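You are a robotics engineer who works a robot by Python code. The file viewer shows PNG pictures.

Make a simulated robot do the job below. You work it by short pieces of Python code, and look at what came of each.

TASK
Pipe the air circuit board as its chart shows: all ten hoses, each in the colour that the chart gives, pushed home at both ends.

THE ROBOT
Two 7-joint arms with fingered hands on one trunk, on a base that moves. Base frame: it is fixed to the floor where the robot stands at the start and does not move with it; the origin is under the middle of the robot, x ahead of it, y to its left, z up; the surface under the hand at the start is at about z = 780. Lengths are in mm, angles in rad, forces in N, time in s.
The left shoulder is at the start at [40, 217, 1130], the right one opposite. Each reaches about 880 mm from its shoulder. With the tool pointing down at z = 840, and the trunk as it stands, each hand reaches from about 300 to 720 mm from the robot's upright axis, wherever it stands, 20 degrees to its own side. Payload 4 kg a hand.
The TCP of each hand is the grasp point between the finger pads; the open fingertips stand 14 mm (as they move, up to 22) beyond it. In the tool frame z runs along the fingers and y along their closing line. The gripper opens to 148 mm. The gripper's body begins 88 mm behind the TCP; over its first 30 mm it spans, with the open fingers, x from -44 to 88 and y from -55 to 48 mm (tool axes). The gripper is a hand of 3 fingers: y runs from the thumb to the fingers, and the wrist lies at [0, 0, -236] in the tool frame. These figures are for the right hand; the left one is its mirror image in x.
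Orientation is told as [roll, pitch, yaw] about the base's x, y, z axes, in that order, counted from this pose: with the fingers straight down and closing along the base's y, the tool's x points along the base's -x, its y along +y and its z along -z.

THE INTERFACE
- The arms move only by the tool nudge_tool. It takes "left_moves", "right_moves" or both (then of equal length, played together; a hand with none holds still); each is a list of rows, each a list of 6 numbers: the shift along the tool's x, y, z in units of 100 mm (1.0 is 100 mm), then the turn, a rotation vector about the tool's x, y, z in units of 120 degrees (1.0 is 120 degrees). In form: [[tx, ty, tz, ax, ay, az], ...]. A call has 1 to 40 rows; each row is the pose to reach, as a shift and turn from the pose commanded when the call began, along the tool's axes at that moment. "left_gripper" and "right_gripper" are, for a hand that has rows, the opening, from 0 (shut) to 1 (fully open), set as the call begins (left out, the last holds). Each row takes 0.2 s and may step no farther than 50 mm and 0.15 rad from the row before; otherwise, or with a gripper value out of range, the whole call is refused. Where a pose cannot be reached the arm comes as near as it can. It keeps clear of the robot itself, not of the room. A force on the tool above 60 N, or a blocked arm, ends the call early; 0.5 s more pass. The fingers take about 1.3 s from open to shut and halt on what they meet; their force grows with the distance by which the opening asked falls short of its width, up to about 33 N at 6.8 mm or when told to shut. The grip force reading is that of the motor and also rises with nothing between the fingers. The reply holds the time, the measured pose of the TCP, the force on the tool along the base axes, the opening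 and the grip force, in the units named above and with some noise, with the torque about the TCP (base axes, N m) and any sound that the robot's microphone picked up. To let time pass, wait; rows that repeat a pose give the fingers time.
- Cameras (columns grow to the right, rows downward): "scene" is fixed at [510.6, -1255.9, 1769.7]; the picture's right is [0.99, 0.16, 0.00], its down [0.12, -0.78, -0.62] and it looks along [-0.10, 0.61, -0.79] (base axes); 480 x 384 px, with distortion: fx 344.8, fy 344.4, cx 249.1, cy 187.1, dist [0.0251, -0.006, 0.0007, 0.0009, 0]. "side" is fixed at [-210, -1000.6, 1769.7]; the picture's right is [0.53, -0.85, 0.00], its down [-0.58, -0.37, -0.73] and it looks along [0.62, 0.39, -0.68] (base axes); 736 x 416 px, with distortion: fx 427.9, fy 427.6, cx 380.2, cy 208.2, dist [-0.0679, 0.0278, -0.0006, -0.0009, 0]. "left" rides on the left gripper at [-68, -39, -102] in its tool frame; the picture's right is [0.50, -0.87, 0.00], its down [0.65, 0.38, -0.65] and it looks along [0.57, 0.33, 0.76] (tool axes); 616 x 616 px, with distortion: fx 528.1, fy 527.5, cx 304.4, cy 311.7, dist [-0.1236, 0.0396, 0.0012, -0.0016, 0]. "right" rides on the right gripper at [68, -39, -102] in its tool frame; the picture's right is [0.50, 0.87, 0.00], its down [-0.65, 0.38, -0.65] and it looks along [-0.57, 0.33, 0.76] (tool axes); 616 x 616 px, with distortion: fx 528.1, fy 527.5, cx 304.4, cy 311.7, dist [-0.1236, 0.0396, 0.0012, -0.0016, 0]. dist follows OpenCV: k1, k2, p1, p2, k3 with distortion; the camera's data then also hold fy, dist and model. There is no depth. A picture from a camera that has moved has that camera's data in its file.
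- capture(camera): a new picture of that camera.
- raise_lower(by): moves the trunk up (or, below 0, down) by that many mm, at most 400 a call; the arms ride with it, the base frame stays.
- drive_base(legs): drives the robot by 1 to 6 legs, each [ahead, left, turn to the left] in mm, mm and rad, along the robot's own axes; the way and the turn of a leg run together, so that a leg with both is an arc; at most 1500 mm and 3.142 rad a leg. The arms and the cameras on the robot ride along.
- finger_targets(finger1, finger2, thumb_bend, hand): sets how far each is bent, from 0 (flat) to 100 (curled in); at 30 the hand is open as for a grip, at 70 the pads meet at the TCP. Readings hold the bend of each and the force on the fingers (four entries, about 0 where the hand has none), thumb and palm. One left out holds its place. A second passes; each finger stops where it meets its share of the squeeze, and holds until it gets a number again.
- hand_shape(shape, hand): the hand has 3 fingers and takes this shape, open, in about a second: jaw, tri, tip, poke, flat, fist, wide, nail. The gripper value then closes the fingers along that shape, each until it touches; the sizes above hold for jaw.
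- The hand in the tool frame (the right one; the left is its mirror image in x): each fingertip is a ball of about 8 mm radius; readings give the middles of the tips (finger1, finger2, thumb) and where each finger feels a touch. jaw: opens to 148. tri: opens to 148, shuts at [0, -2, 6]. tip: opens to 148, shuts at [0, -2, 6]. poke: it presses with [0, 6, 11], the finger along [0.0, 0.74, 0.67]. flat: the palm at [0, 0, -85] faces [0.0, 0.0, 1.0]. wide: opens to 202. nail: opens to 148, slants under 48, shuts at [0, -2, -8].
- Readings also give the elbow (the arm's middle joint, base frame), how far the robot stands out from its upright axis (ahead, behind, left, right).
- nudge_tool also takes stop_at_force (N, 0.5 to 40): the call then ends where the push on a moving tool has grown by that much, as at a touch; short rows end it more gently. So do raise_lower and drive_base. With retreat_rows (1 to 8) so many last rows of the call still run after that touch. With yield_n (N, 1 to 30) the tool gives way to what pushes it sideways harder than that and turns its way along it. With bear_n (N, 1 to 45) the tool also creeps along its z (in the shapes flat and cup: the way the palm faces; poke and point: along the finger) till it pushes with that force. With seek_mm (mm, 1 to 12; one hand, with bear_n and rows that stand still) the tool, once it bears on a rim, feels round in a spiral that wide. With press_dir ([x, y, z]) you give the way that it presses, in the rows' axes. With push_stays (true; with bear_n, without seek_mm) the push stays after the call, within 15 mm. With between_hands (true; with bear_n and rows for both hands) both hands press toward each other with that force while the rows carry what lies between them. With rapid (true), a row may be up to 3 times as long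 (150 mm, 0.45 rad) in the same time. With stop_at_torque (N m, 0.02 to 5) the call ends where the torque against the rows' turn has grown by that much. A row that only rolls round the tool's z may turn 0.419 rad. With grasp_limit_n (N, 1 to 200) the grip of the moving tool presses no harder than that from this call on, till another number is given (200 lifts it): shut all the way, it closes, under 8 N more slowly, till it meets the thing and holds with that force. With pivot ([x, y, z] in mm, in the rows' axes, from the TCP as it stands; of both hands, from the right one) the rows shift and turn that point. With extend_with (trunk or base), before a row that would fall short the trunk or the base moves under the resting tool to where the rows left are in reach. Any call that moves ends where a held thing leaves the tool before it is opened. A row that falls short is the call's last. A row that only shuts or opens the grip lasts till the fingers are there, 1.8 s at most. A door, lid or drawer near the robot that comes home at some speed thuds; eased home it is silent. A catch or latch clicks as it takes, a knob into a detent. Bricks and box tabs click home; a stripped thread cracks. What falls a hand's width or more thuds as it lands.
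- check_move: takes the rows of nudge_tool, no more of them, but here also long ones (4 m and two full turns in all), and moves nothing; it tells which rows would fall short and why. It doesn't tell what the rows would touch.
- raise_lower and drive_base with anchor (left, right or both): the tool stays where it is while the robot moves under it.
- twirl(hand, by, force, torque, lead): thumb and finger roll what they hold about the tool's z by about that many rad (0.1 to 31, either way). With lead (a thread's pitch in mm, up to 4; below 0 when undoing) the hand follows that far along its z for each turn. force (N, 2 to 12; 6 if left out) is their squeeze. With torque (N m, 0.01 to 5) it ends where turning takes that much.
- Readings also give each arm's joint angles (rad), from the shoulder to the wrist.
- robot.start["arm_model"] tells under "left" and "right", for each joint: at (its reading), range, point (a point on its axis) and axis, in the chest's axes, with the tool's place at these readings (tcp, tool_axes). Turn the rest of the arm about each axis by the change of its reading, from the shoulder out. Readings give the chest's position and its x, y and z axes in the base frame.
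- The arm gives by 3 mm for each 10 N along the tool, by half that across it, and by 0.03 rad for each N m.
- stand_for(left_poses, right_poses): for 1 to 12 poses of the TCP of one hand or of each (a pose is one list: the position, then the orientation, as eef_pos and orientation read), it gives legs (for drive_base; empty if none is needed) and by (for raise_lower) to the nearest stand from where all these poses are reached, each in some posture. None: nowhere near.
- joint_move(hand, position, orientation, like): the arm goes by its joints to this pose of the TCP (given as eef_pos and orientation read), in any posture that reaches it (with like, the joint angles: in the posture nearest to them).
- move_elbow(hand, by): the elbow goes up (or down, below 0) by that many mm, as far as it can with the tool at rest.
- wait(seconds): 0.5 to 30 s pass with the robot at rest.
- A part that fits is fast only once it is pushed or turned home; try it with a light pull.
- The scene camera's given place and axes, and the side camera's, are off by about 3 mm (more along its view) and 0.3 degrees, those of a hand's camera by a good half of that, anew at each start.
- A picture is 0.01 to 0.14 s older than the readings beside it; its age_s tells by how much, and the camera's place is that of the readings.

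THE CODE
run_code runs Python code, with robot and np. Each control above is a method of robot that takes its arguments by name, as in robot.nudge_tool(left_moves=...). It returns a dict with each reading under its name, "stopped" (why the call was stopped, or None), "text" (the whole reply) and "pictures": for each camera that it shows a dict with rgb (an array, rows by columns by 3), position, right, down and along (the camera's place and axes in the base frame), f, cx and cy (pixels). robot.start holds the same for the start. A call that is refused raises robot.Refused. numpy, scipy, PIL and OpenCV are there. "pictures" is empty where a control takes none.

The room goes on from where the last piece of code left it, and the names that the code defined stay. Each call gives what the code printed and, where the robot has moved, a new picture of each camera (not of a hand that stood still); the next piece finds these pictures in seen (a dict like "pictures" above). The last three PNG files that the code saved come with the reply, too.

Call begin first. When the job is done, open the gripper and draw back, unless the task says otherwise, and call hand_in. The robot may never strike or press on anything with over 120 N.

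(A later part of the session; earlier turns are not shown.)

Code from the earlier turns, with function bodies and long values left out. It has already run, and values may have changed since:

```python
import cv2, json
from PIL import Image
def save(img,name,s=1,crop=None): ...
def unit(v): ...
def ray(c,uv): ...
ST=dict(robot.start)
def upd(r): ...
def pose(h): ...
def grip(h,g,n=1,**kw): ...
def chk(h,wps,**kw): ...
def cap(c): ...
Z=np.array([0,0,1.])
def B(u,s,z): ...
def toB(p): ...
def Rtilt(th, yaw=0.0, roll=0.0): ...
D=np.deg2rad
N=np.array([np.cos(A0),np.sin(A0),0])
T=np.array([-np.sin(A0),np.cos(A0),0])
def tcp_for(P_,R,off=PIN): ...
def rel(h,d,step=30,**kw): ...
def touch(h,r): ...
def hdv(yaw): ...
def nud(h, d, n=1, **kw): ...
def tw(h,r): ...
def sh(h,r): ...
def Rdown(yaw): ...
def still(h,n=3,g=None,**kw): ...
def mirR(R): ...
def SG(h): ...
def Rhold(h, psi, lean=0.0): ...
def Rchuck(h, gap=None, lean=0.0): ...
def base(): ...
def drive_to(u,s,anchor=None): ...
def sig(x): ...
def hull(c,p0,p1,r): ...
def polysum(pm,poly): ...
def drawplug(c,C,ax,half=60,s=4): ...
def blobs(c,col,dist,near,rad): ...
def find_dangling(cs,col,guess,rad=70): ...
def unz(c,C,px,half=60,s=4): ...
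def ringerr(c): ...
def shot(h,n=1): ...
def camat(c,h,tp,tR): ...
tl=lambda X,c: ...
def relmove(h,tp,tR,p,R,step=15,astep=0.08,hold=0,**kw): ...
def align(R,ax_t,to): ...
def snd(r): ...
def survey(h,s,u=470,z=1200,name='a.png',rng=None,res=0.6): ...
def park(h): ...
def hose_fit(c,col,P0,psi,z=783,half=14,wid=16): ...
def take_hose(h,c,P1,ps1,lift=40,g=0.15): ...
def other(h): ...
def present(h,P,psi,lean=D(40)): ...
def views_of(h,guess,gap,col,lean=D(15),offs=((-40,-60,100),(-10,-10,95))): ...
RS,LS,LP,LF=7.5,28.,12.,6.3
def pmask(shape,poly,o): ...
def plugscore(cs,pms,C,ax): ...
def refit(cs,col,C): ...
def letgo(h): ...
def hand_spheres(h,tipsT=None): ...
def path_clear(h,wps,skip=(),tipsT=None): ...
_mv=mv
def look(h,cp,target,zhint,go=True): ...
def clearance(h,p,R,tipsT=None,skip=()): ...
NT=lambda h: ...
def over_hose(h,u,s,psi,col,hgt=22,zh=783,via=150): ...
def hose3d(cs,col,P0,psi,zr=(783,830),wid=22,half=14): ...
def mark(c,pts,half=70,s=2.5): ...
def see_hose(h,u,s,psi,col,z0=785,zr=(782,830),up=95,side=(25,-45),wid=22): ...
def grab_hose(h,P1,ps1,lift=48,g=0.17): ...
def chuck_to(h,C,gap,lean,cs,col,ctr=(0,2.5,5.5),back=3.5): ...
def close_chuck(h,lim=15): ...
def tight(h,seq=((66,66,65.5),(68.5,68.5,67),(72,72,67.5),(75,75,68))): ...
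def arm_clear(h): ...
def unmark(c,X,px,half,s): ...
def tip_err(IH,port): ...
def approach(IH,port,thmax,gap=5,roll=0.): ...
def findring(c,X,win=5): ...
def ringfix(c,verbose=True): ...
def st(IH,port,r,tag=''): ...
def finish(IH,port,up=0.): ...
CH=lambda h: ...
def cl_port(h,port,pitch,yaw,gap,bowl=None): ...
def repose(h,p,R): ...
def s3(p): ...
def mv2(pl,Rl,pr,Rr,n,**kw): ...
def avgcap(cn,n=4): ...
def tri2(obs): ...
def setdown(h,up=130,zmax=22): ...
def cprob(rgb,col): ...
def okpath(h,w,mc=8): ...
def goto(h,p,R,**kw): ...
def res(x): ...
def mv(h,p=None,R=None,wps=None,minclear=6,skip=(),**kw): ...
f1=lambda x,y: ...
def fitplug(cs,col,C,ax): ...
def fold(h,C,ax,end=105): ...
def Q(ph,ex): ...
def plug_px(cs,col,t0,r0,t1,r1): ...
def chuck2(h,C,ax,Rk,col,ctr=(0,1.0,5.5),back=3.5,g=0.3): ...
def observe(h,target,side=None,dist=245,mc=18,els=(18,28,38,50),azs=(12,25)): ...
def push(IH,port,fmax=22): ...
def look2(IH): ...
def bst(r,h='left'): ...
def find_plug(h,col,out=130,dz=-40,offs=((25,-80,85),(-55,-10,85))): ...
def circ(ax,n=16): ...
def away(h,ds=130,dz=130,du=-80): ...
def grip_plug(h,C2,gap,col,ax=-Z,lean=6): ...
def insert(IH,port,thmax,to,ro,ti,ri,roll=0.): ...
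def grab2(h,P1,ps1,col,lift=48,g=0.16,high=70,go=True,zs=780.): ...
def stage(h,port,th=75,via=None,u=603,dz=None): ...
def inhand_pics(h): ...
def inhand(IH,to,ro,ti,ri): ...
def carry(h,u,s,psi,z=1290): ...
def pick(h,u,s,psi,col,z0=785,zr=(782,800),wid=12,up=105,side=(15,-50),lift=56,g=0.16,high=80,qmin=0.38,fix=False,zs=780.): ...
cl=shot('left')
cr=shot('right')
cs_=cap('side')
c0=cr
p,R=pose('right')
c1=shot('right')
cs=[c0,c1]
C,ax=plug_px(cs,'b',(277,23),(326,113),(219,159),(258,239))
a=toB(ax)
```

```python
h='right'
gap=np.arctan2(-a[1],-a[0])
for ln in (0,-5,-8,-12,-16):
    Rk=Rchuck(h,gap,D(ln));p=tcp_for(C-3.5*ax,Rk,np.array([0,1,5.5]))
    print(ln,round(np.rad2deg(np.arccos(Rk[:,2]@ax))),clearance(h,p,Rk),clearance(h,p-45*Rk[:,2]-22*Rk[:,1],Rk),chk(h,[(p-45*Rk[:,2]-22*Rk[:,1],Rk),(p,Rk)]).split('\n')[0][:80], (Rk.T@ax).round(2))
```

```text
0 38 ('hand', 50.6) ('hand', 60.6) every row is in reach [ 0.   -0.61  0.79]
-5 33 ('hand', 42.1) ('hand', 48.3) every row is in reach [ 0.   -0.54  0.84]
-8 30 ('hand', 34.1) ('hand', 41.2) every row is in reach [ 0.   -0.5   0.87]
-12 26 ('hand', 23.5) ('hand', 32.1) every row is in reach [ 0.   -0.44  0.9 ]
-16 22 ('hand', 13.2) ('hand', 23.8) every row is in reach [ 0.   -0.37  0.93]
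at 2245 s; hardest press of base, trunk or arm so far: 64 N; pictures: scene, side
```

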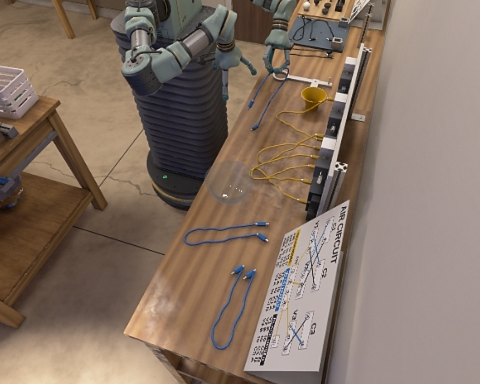

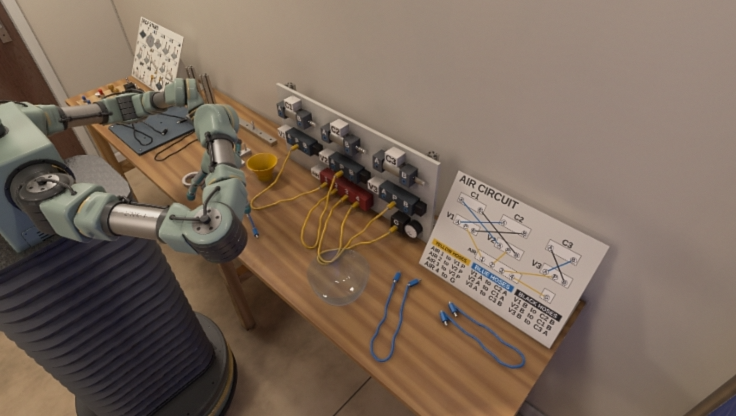

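```python
Rk=Rchuck(h,gap,D(-12))
mv(h,tcp_for(C,Rk,np.array([0,1,5.5]))-90*Rk[:,2]-50*Rk[:,1],Rk)
Cg=chuck2(h,C,ax,Rk,'b')
c=close_chuck(h,18);print(ST[h+'_gripper_width'])
```

```text
near shift [-1.1  0.6] 0.85
[14.7, 13.5, 0.0, 0.1, 0.0, 0.0] [[11.5, 1.4, 4.2], [-10.9, 3.2, 4.1], [-0.2, -3.0, 2.0]] ['right_touch: [[6.2, 1.8, 8.0], [-6.1, 5.0, 9.8], -]']
9.0
at 2257 s; hardest press of base, trunk or arm so far: 64 N; pictures: scene, right, side, c.png, b.png
```

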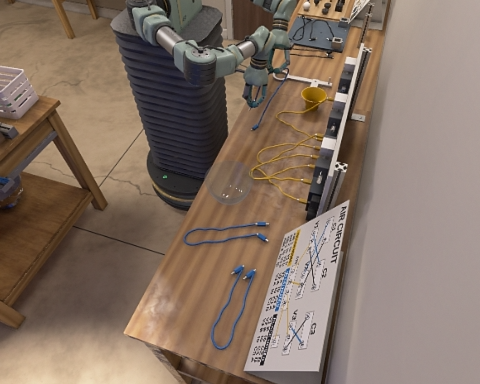

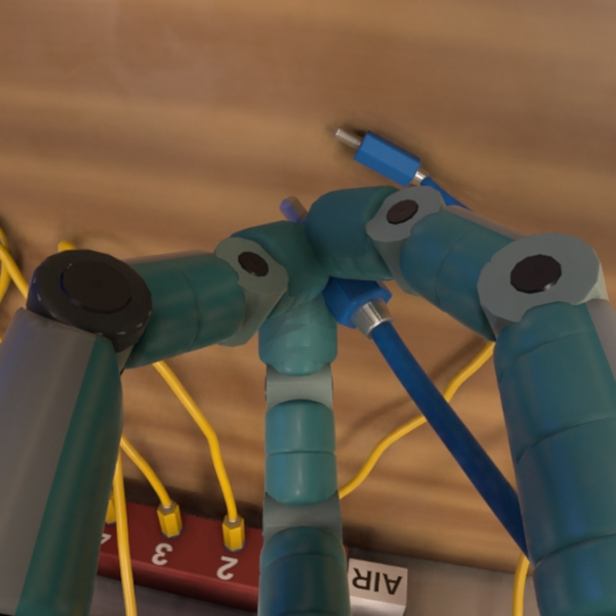

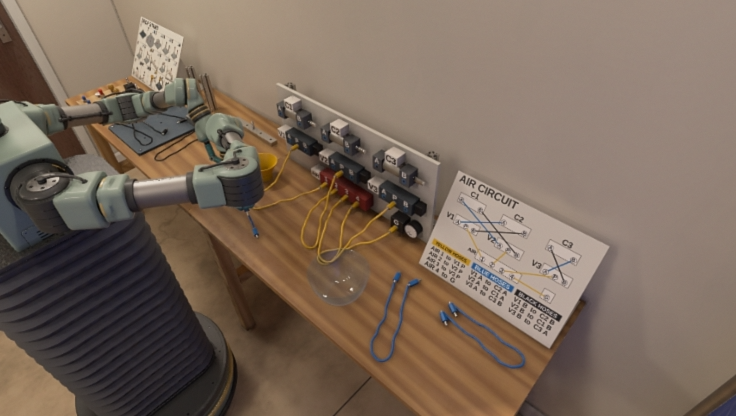

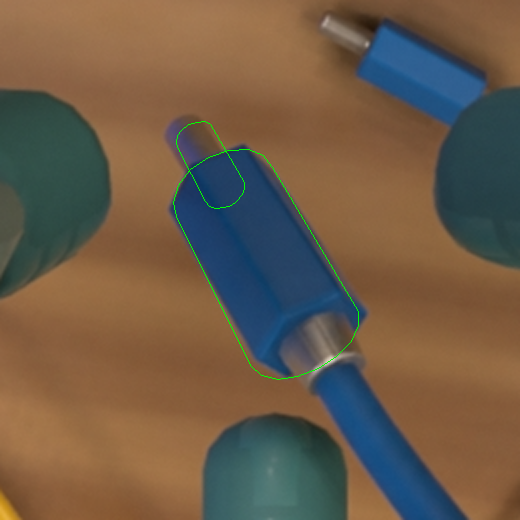

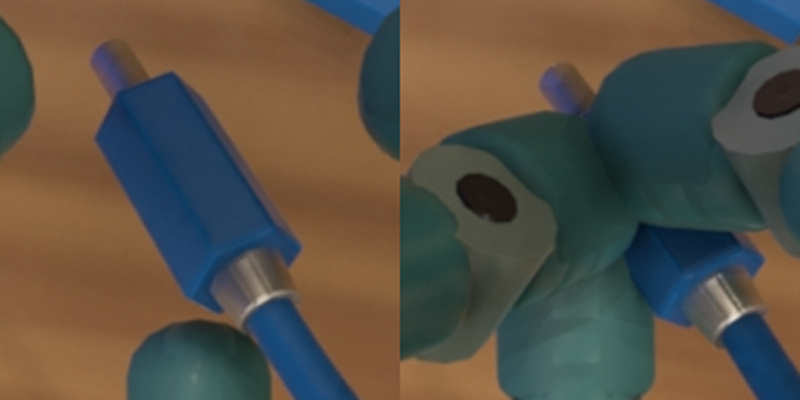

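```python
def onx(c,uv,x=0.):
    o,d=ray(c,uv);o=tl(o,c);d=c['tR'].T@d
    return o+d*(x-o[0])/d[0]
t_,r_=onx(c,(291,207)),onx(c,(377,324));print(t_,r_,np.linalg.norm(t_-r_))
print('before', tl(Cg,c), c['tR'].T@ax)
cl=shot('left');save(cl['rgb'],'a.png')
grip(h,0.3,6);upd(robot.wait(seconds=0.5))
c=shot(h);Image.fromarray(drawplug(c,Cg,ax,130,2)).save('c.png')
```

```text
[ 0.    -5.171 31.409] [ 0.    19.774 -3.885] 43.21874200588073
before [0.648 1.788 7.88 ] [ 0.002 -0.438  0.899]
at 2260 s; hardest press of base, trunk or arm so far: 64 N; pictures: scene, right, side, a.png, c.png
```

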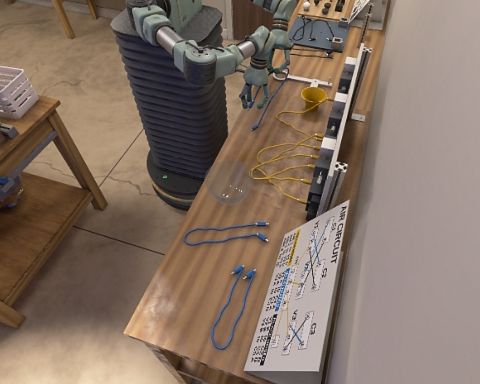

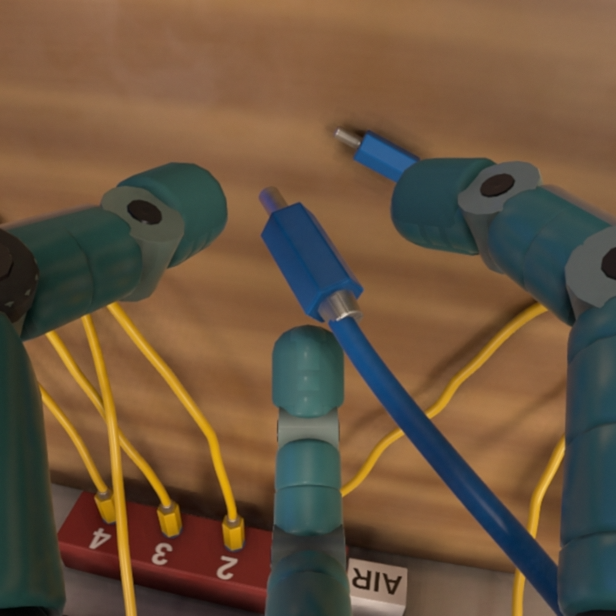

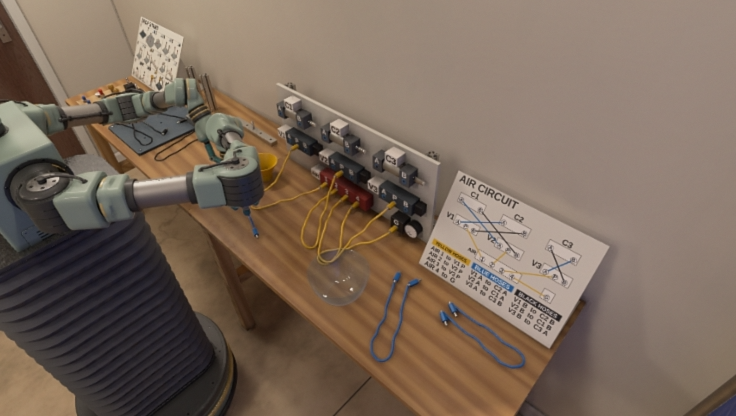

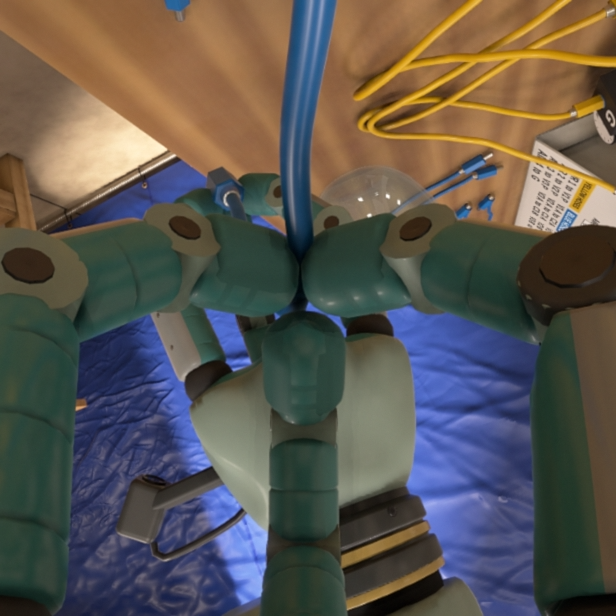

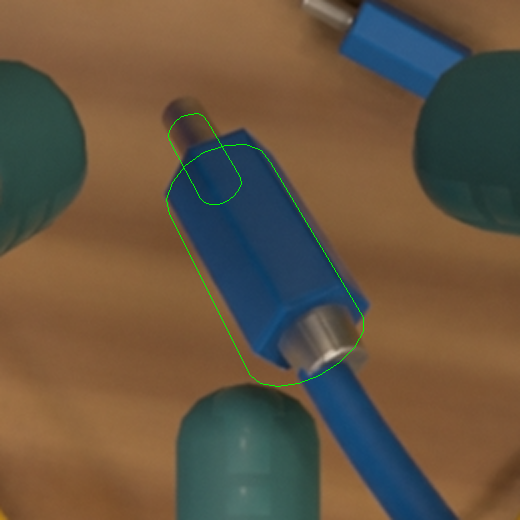

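```python
Rk=Rchuck(h,gap,D(-16.5))
Cg2=chuck2(h,C,ax,Rk,'b',ctr=(0,-1.0,4.0),back=2.5)
c0_=shot(h)
r=still(h,10,g=0,grasp_limit_n=4);print(ST[h+'_finger forces'],ST[h+'_fingertips'],touch(h,r),ST[h+'_gripper_width'])
c=shot(h)
save(np.hstack([x['rgb'][165:365,210:410] for x in (c0_,c)]),'b.png',2)
```

```text
near shift [-2.2  0. ] 0.82
[2.3, 3.2, 0.0, 0.1, 2.7, 0.0] [[9.0, 8.0, 5.7], [-12.0, 6.6, 5.6], [0.2, -14.4, 5.8]] ['right_touch: [[6.7, 3.6, 5.0], [-5.8, 4.4, 4.8], [-0.9, -7.9, 6.7]]'] 11.9
at 2269 s; hardest press of base, trunk or arm so far: 64 N; pictures: scene, right, side, c.png, b.png
```

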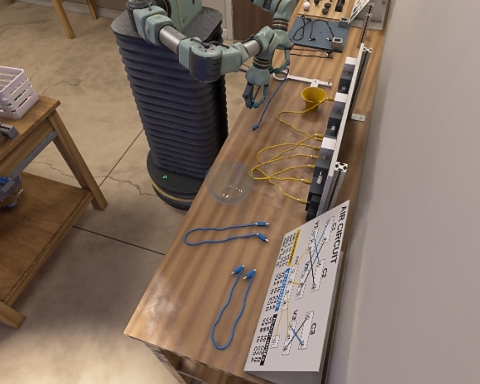

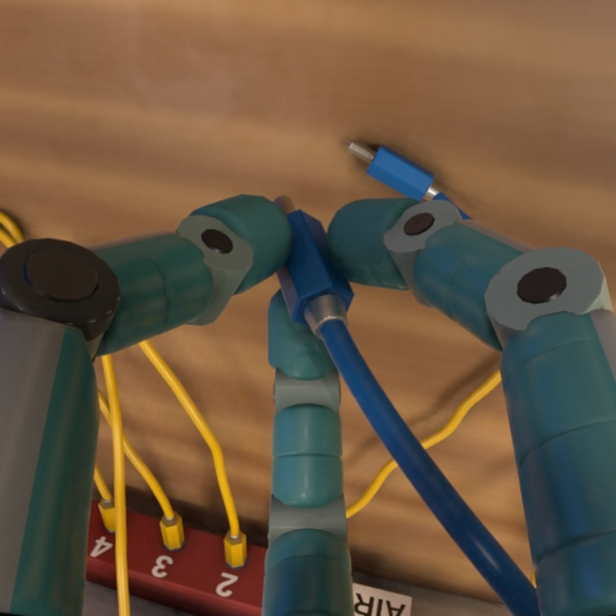

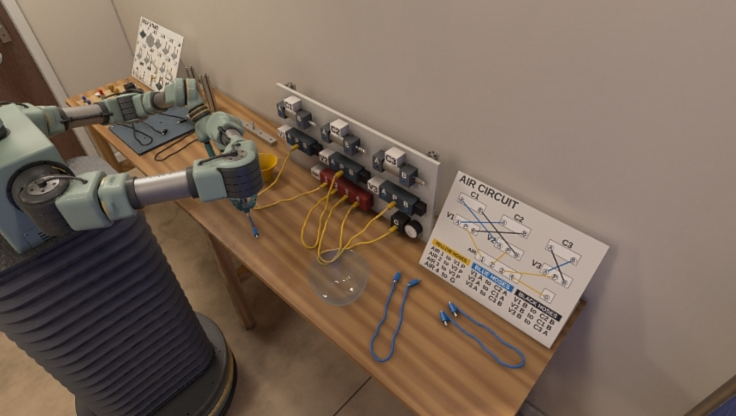

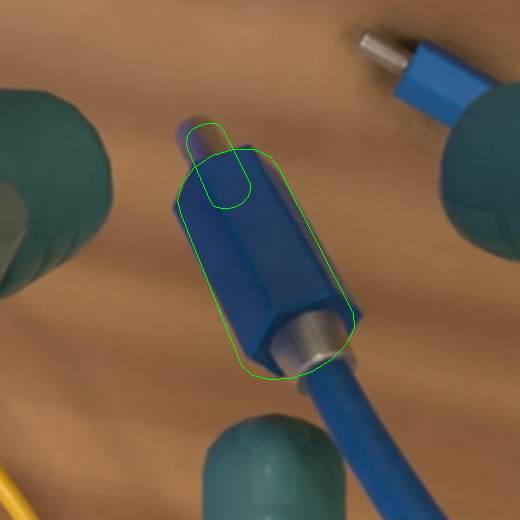

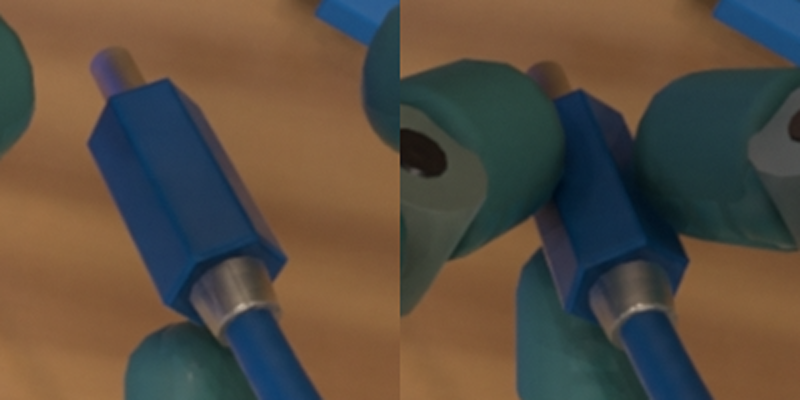

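```python
for lim in (8,13,18):
    r=still(h,4,g=0,grasp_limit_n=lim);print(lim,ST[h+'_finger forces'],ST[h+'_fingertips'],ST[h+'_gripper_width'])
    if ST[h+'_gripper_width']<9.5: break
c=shot(h);save(c['rgb'][165:365,210:410],'b.png',3)
```

```text
8 [7.1, 6.3, 0.0, 0.1, 7.2, 0.0] [[10.8, 6.5, 5.1], [-10.5, 6.5, 5.1], [0.5, -12.7, 6.6]] 11.3
13 [11.2, 11.1, 0.0, 0.0, 11.5, 0.0] [[10.8, 6.5, 5.1], [-10.5, 6.5, 5.1], [-0.6, -12.3, 5.2]] 11.5
18 [15.4, 15.0, 0.0, 0.0, 15.4, 0.0] [[10.8, 6.5, 5.1], [-10.0, 6.7, 4.8], [-0.6, -12.3, 5.2]] 11.8
at 2274 s; hardest press of base, trunk or arm so far: 64 N; pictures: scene, side, b.png
```

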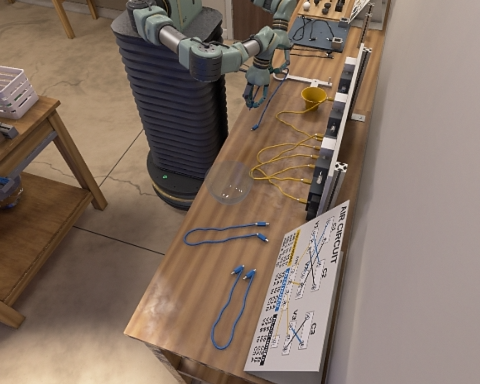

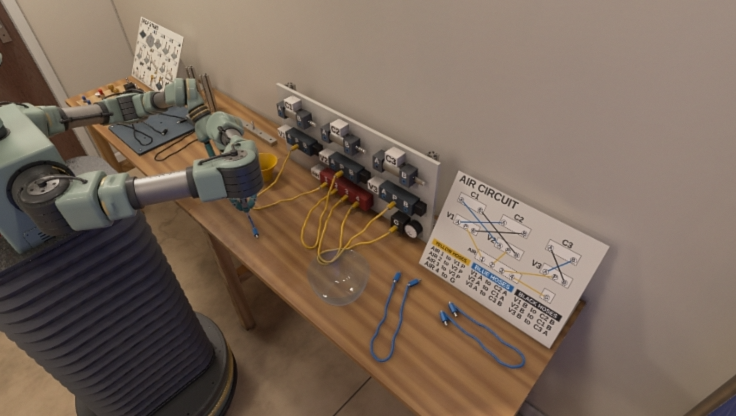

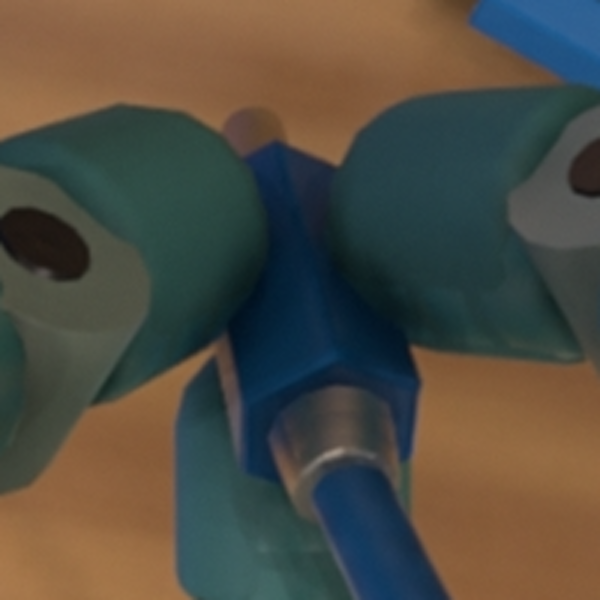

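```python
def close_chuck(h,lim=18):
    c0=shot(h)
    r=still(h,10,g=0,grasp_limit_n=4);print(4,ST[h+'_finger forces'],ST[h+'_gripper_width'])
    for l in (9,lim):
        if ST[h+'_gripper_width']<9.5 and ST[h+'_finger forces'][4]<1: break
        r=still(h,4,g=0,grasp_limit_n=l)
    print(ST[h+'_finger forces'],ST[h+'_fingertips'],ST[h+'_gripper_width'])
    c1=shot(h)
    save(np.hstack([c['rgb'][165:365,210:410] for c in (c0,c1)]),'b.png',2)
    return c1
letgo('left')
print(ST['right_finger forces'],ST['right_gripper_width'])
mv('left',B(430,260,1080),Rhold('left',D(-85),D(20)))
print(base())
```

```text
[16.0, 16.4, 0.1, 0.0, 15.0, 0.0] 11.9
Traceback (most recent call last):
  File "code219", line 13, in <module>
    mv('left',B(430,260,1080),Rhold('left',D(-85),D(20)))
    ~~^^^^^^^^^^^^^^^^^^^^^^^^^^^^^^^^^^^^^^^^^^^^^^^^^^^
  File "code151", line 6, in mv
    assert w[1]>=minclear,('too close',h,w)
           ^^^^^^^^^^^^^^
AssertionError: ('too close', 'left', ('hand', -0.8))
at 2282 s; hardest press of base, trunk or arm so far: 64 N; pictures: scene, left, side
```

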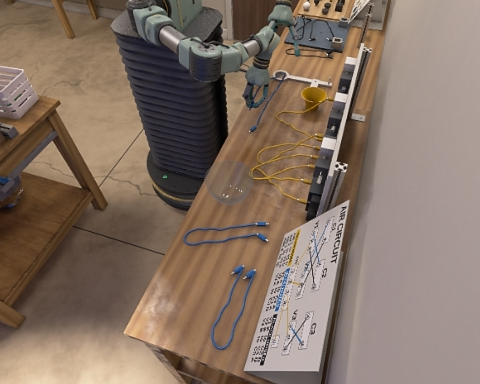

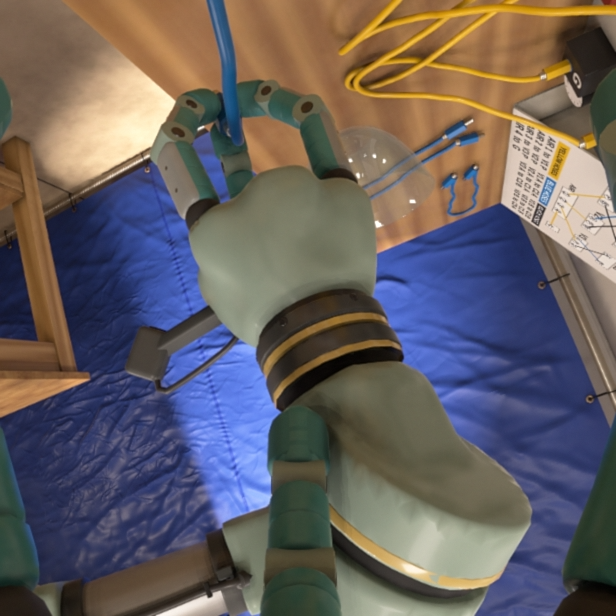

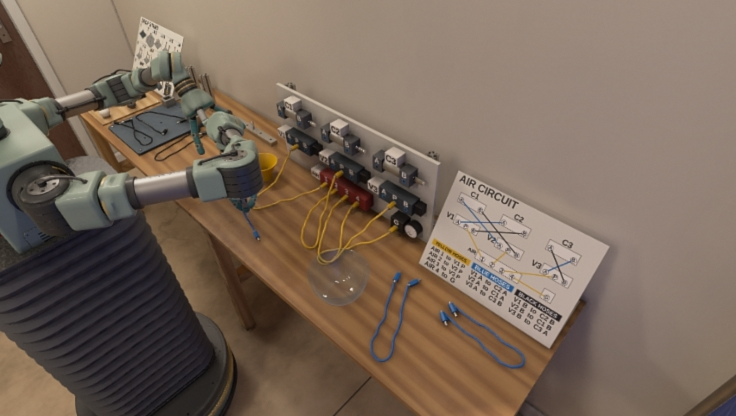

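```python
p,R=pose('left');print(toB(p),clearance('left',p,R),clearance('left',p+40*T,R),clearance('left',p+150*T,R),ST['left_ft_force'],ST['right_ft_force'])
```

```text
[ 427.367   26.819 1070.3  ] ('hand', -10.6) ('hand', 19.2) ('hand', 121.4) [1.7, 4.3, -0.9] [0.0, 0.4, 0.4]
at 2282 s; hardest press of base, trunk or arm so far: 64 N; pictures: none, as the robot has not moved
```

```python
_mv('left',p+60*T,R,step=15);print(ST['left_ft_force'],ST['right_ft_force'],ST['right_finger forces'])
mv('left',B(430,260,1080),Rhold('left',D(-85),D(20)));print(ST['left_ft_force'])
def letgo(h):
    grip(h,0.4,5)
    p,R=pose(h);po,_=pose(other(h));d=unit((p-po)*[1,1,0])
    mv(h,p-50*R[:,2]+15*Z+25*d,step=15)
    p,R=pose(h);mv(h,p+70*d+10*Z,step=25)
    upd(robot.hand_shape(shape='jaw',hand=h))
```

```text
[-0.9, -0.4, 0.2] [-0.2, 0.0, 0.2] [16.1, 15.3, 0.0, 0.0, 14.9, 0.0]
[0.1, 0.7, 0.1]
at 2288 s; hardest press of base, trunk or arm so far: 64 N; pictures: scene, left, side
```

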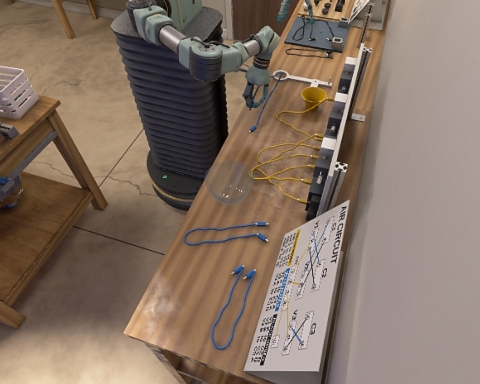

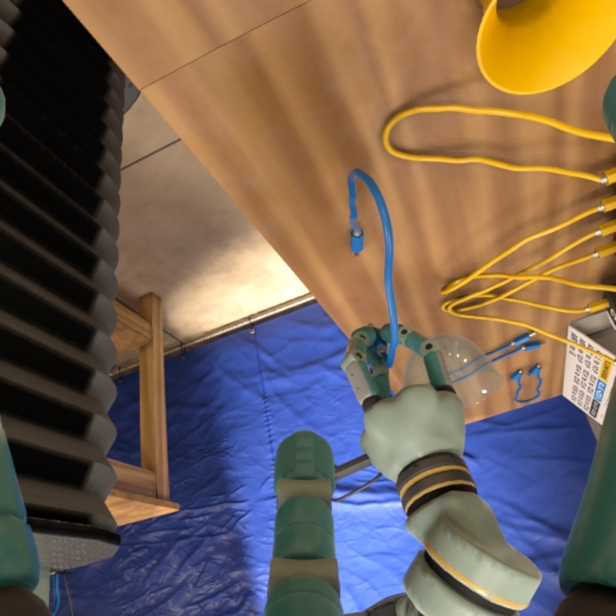

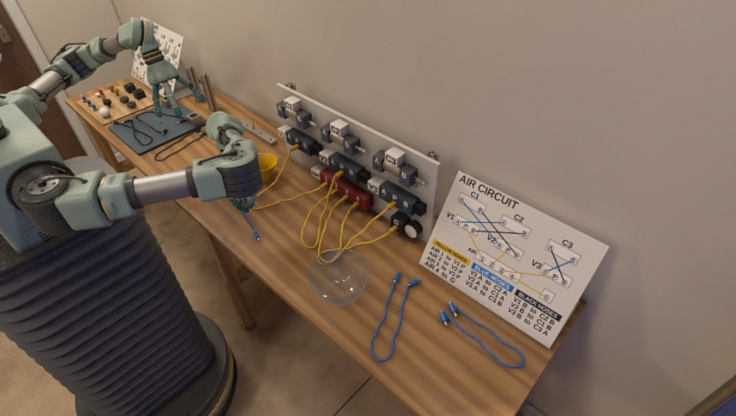

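```python
p,R=pose('right')
mv('right',B(490,-110,1000),R,step=15)
stage('right','V1A',th=72,via=-70)
print(ST['right_finger forces'])
```

```text
wrist [ 378.   49. 1017.] elbow [ 272. -212.  988.] {'table': 153, 'funnel': 178, 'bowl': 186, 'post1': 660, 'post2': 784, 'sock1': 561, 'sock2': 783} [0.934, 0.337, -1.246, 1.759, 0.267, -1.616, -1.346]
[15.8, 16.9, 0.0, 0.0, 15.0, 0.0]
at 2306 s; hardest press of base, trunk or arm so far: 64 N; pictures: scene, right, side
```

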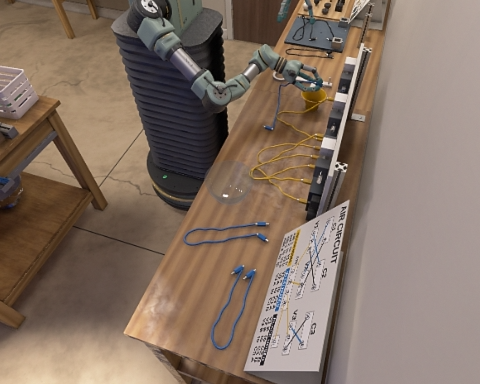

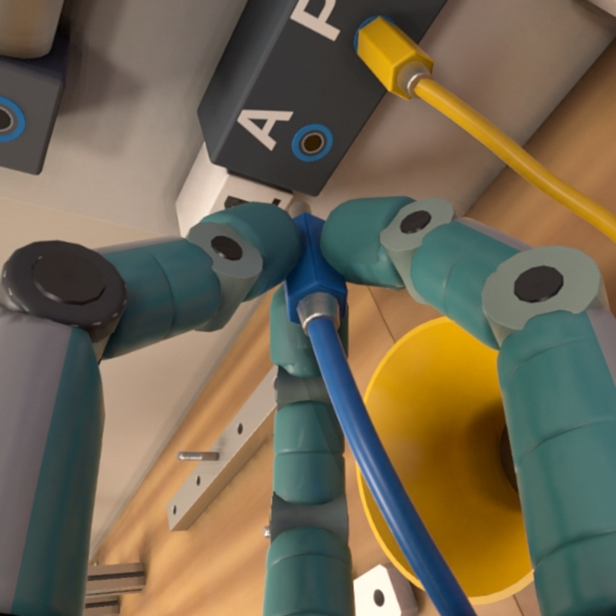

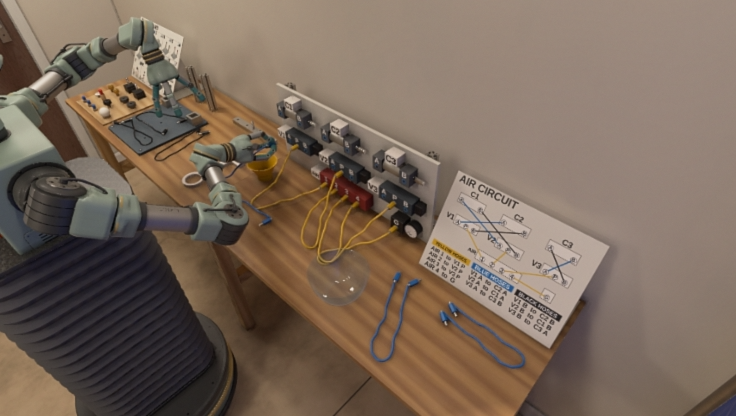

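```python
observe('left',pose('right')[0]+10*N,els=(24,34,45))
IH=inhand_pics('right')
```

```text
observer el 24 az 12 [590. 155. 985.]
wrist [ 569.  253. 1200.] elbow [ 331.  401. 1155.] {'table': 320, 'funnel': 306, 'bowl': 686, 'post1': 420, 'post2': 524, 'sock1': 394, 'sock2': 540} [1.44, 0.3, -1.206, 1.026, 2.093, -1.726, -1.211]
at 2311 s; hardest press of base, trunk or arm so far: 64 N; pictures: scene, left, side, a.png
```

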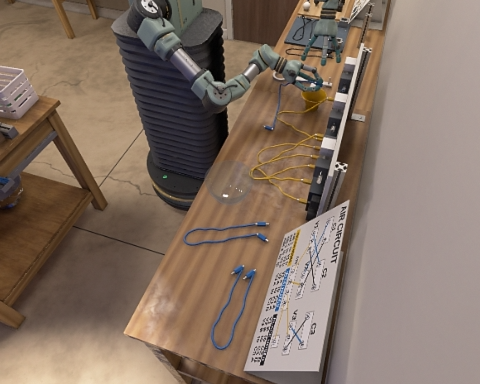

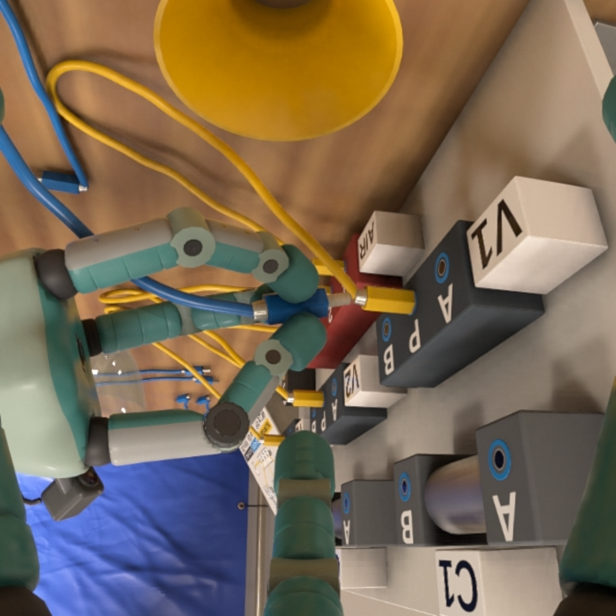

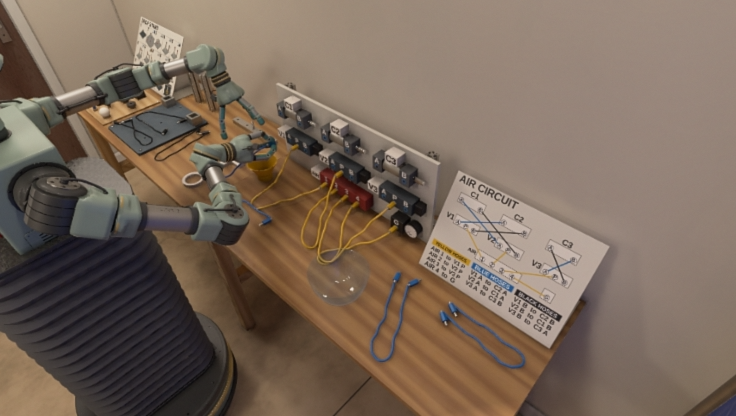

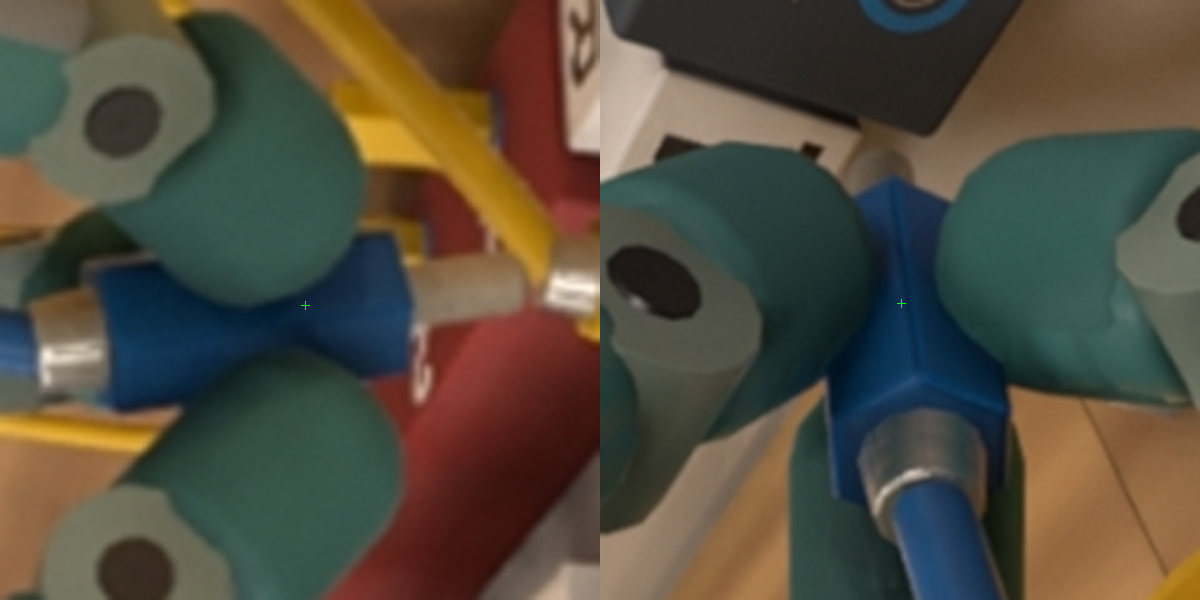

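```python
inhand(IH,(523,283),(33,345),(882,173),(927,512))
```

```text
left ['C1A', 'C1B', 'V1A', 'V1B'] shift [-0.1  0.3  0.1] rms 0.42
  right ['V1A'] shift [-0.3  0.6 -0.1] rms 0.07
tip [-0.2 -2.3 33.6] rear [  0.3   1.8 -13.3] len 47.0 err 0.46 0.2 ax [-0.012 -0.087  0.996]
at 2311 s; hardest press of base, trunk or arm so far: 64 N; pictures: none, as the robot has not moved
```

```python
approach(IH,'V1A',D(84))
print(IH['e'])
```

```text
plug pitch down 1.0 clear ('plugs', 15.7) ('board', 6.2)
  right ['V1A'] shift [-0.8  1.5 -0.8] rms 0.12
tip-port [-5.5  0.7  0.1]
  right ['V1A'] shift [-0.3  0.8  0. ] rms 0.07
tip-port [-4.8 -0.4 -0.8]
wrist [412.  50. 940.] elbow [ 270. -191.  978.] {'table': 115, 'funnel': 104, 'bowl': 198, 'post1': 642, 'post2': 769, 'sock1': 529, 'sock2': 759} [0.925, 0.286, -1.368, 1.463, -0.155, -1.351, -1.166]
[-4.789 -0.399 -0.8  ]
at 2319 s; hardest press of base, trunk or arm so far: 64 N; pictures: scene, right, side, a.png
```

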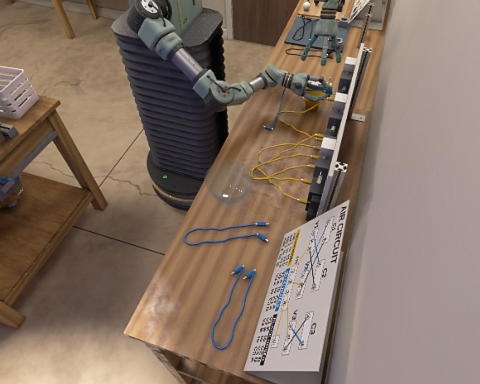

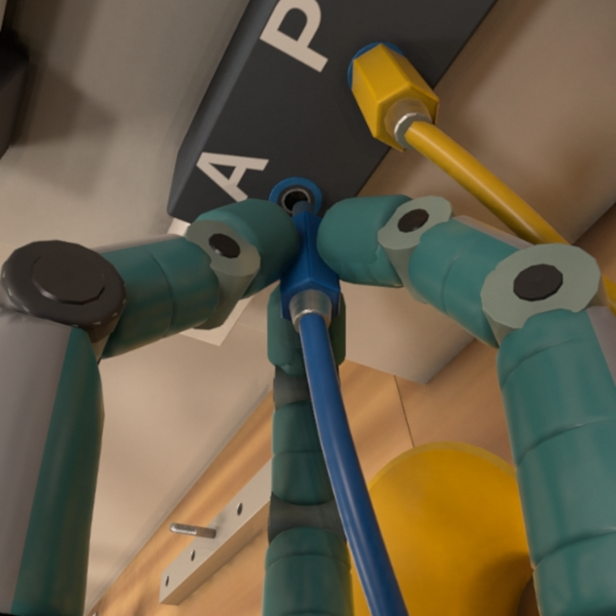

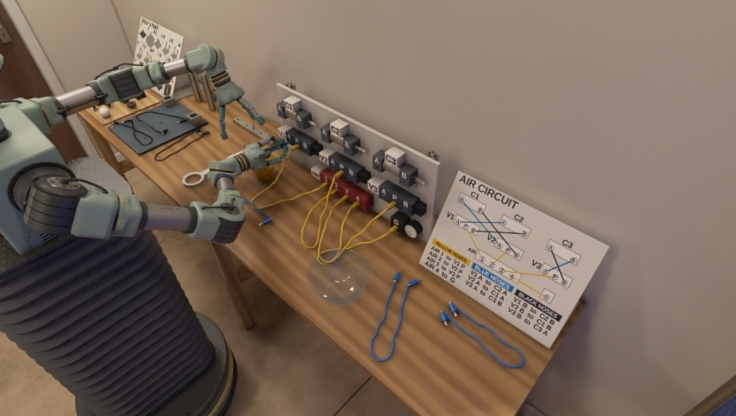

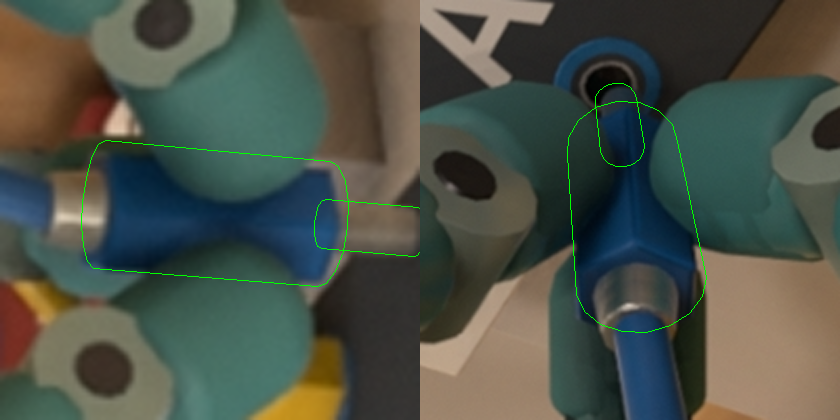

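```python
IH2=inhand_pics('right')
```

```text
at 2321 s; hardest press of base, trunk or arm so far: 64 N; pictures: a.png
```

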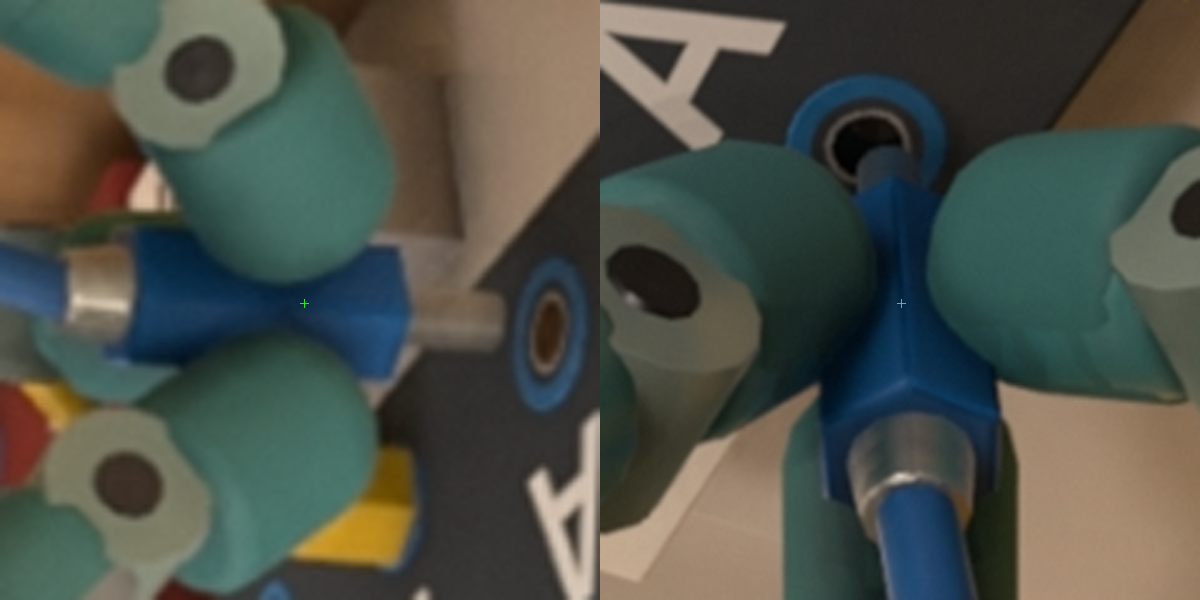

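```python
inhand(IH2,(499,322),(63,286),(888,171),(912,515))
IH=IH2
c,e=tip_err(IH,'V1A')
if np.hypot(e[1],e[2])>0.6:
    nud('right',-e[1]*T-e[2]*Z,1);upd(robot.wait(seconds=0.5));c,e=tip_err(IH,'V1A')
IH['e']=e;IH['drop']=0.
print(toB(c['tR']@IH['ax']))
ok=push(IH,'V1A');look2(IH);print(ok)
```

```text
left ['C1A', 'C1B', 'V1A', 'V1B'] shift [-0.1  0.5  0.1] rms 0.38
  right ['V1A'] shift [-0.3  0.9  0. ] rms 0.07
tip [ 0.2 -1.7 33.6] rear [ -0.7   1.1 -13. ] len 46.7 err 0.26 0.19 ax [ 0.018 -0.06   0.998]
  right ['V1A'] shift [-0.3  0.8  0. ] rms 0.07
tip-port [-4.8 -0.8 -1.4]
no rings
tip-port [-4.4 -1.1  0.9]
[ 0.999 -0.027 -0.043]
enter [1.7 0.2 0.9] F [-0.5 -0.3 -0.4] ff [16.0, 16.1, 14.9]  
push [ 4.5 -0.3  1.5] F [-2.7  0.3 -1.5] ff [16.1, 16.4, 14.9]  
push [ 4.7 -1.3  1.9] F [-4.4  0.6 -1.6] ff [16.5, 16.8, 15.2]  
push [7.1 0.  1. ] F [-4.8 -0.6 -1.6] ff [16.9, 16.6, 15.2]  
push [7.8 0.4 1.9] F [-7.  -1.3 -1.1] ff [17.7, 16.9, 15.7]  
push [8.3 0.3 1.8] F [-8.6 -1.3 -1.9] ff [18.3, 17.1, 15.8]  
push [ 9.8 -1.1  0.5] F [-10.1  -1.9  -1.3] ff [18.7, 17.2, 16.1]  
push [ 9.6 -0.2  1.6] F [-11.8  -1.4  -0.7] ff [19.3, 17.5, 16.7]  
push [13.4  0.6  0.5] F [-9.4 -0.2 -0.2] ff [18.8, 17.5, 17.1] snap 
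True
at 2327 s; hardest press of base, trunk or arm so far: 64 N; pictures: scene, right, side, a.png
```

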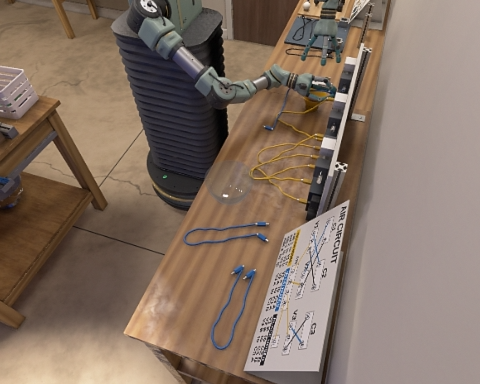

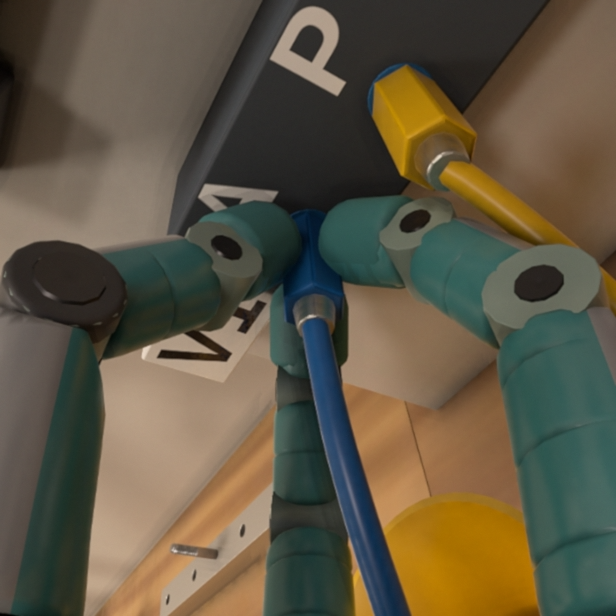

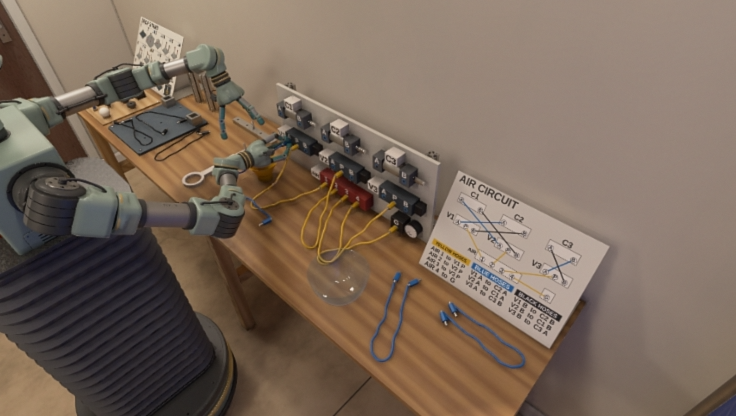

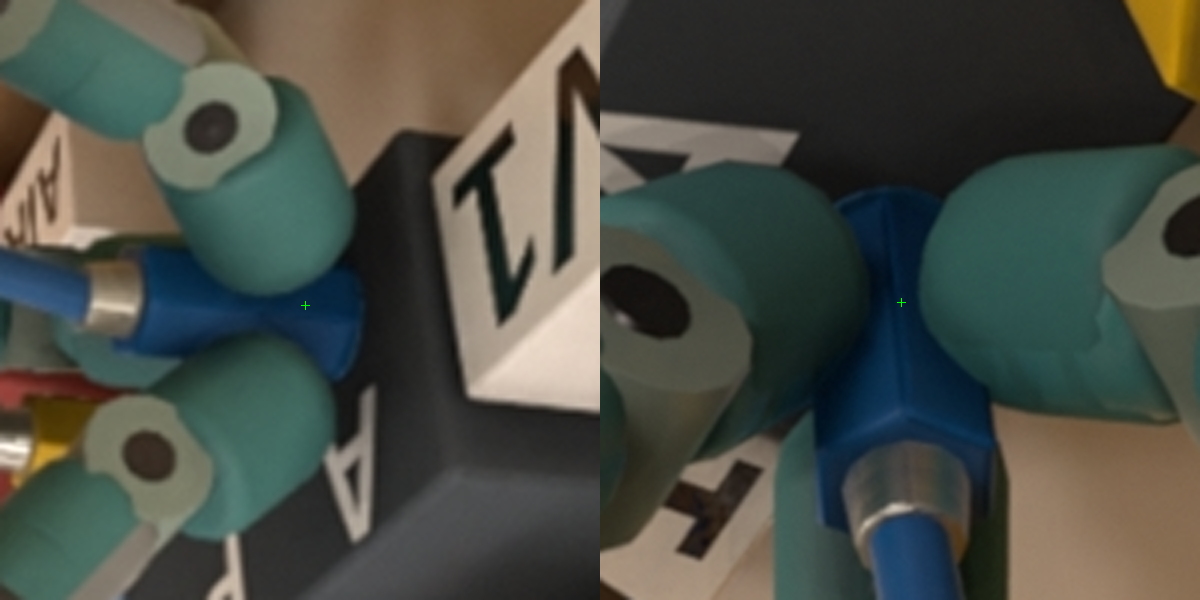

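```python
away('left')
ok=finish(IH,'V1A');print(ok)
mv('right',B(520,0,1080),Rtilt(D(45)))
c=survey('right',-60,u=470,z=1230,rng=(-330,200),res=0.6)
```

```text
unload [13.3  0.5  0.7] F [-3.5 -1.9 -0.8] ff [18.4, 16.6, 16.0]  
pull [13.3 -1.2  0.2] F [ 5.1  0.5 -2.4] ff [16.4, 15.7, 14.3]  
HELD

True
at 2346 s; hardest press of base, trunk or arm so far: 64 N; pictures: scene, right, left, side, a.png
```

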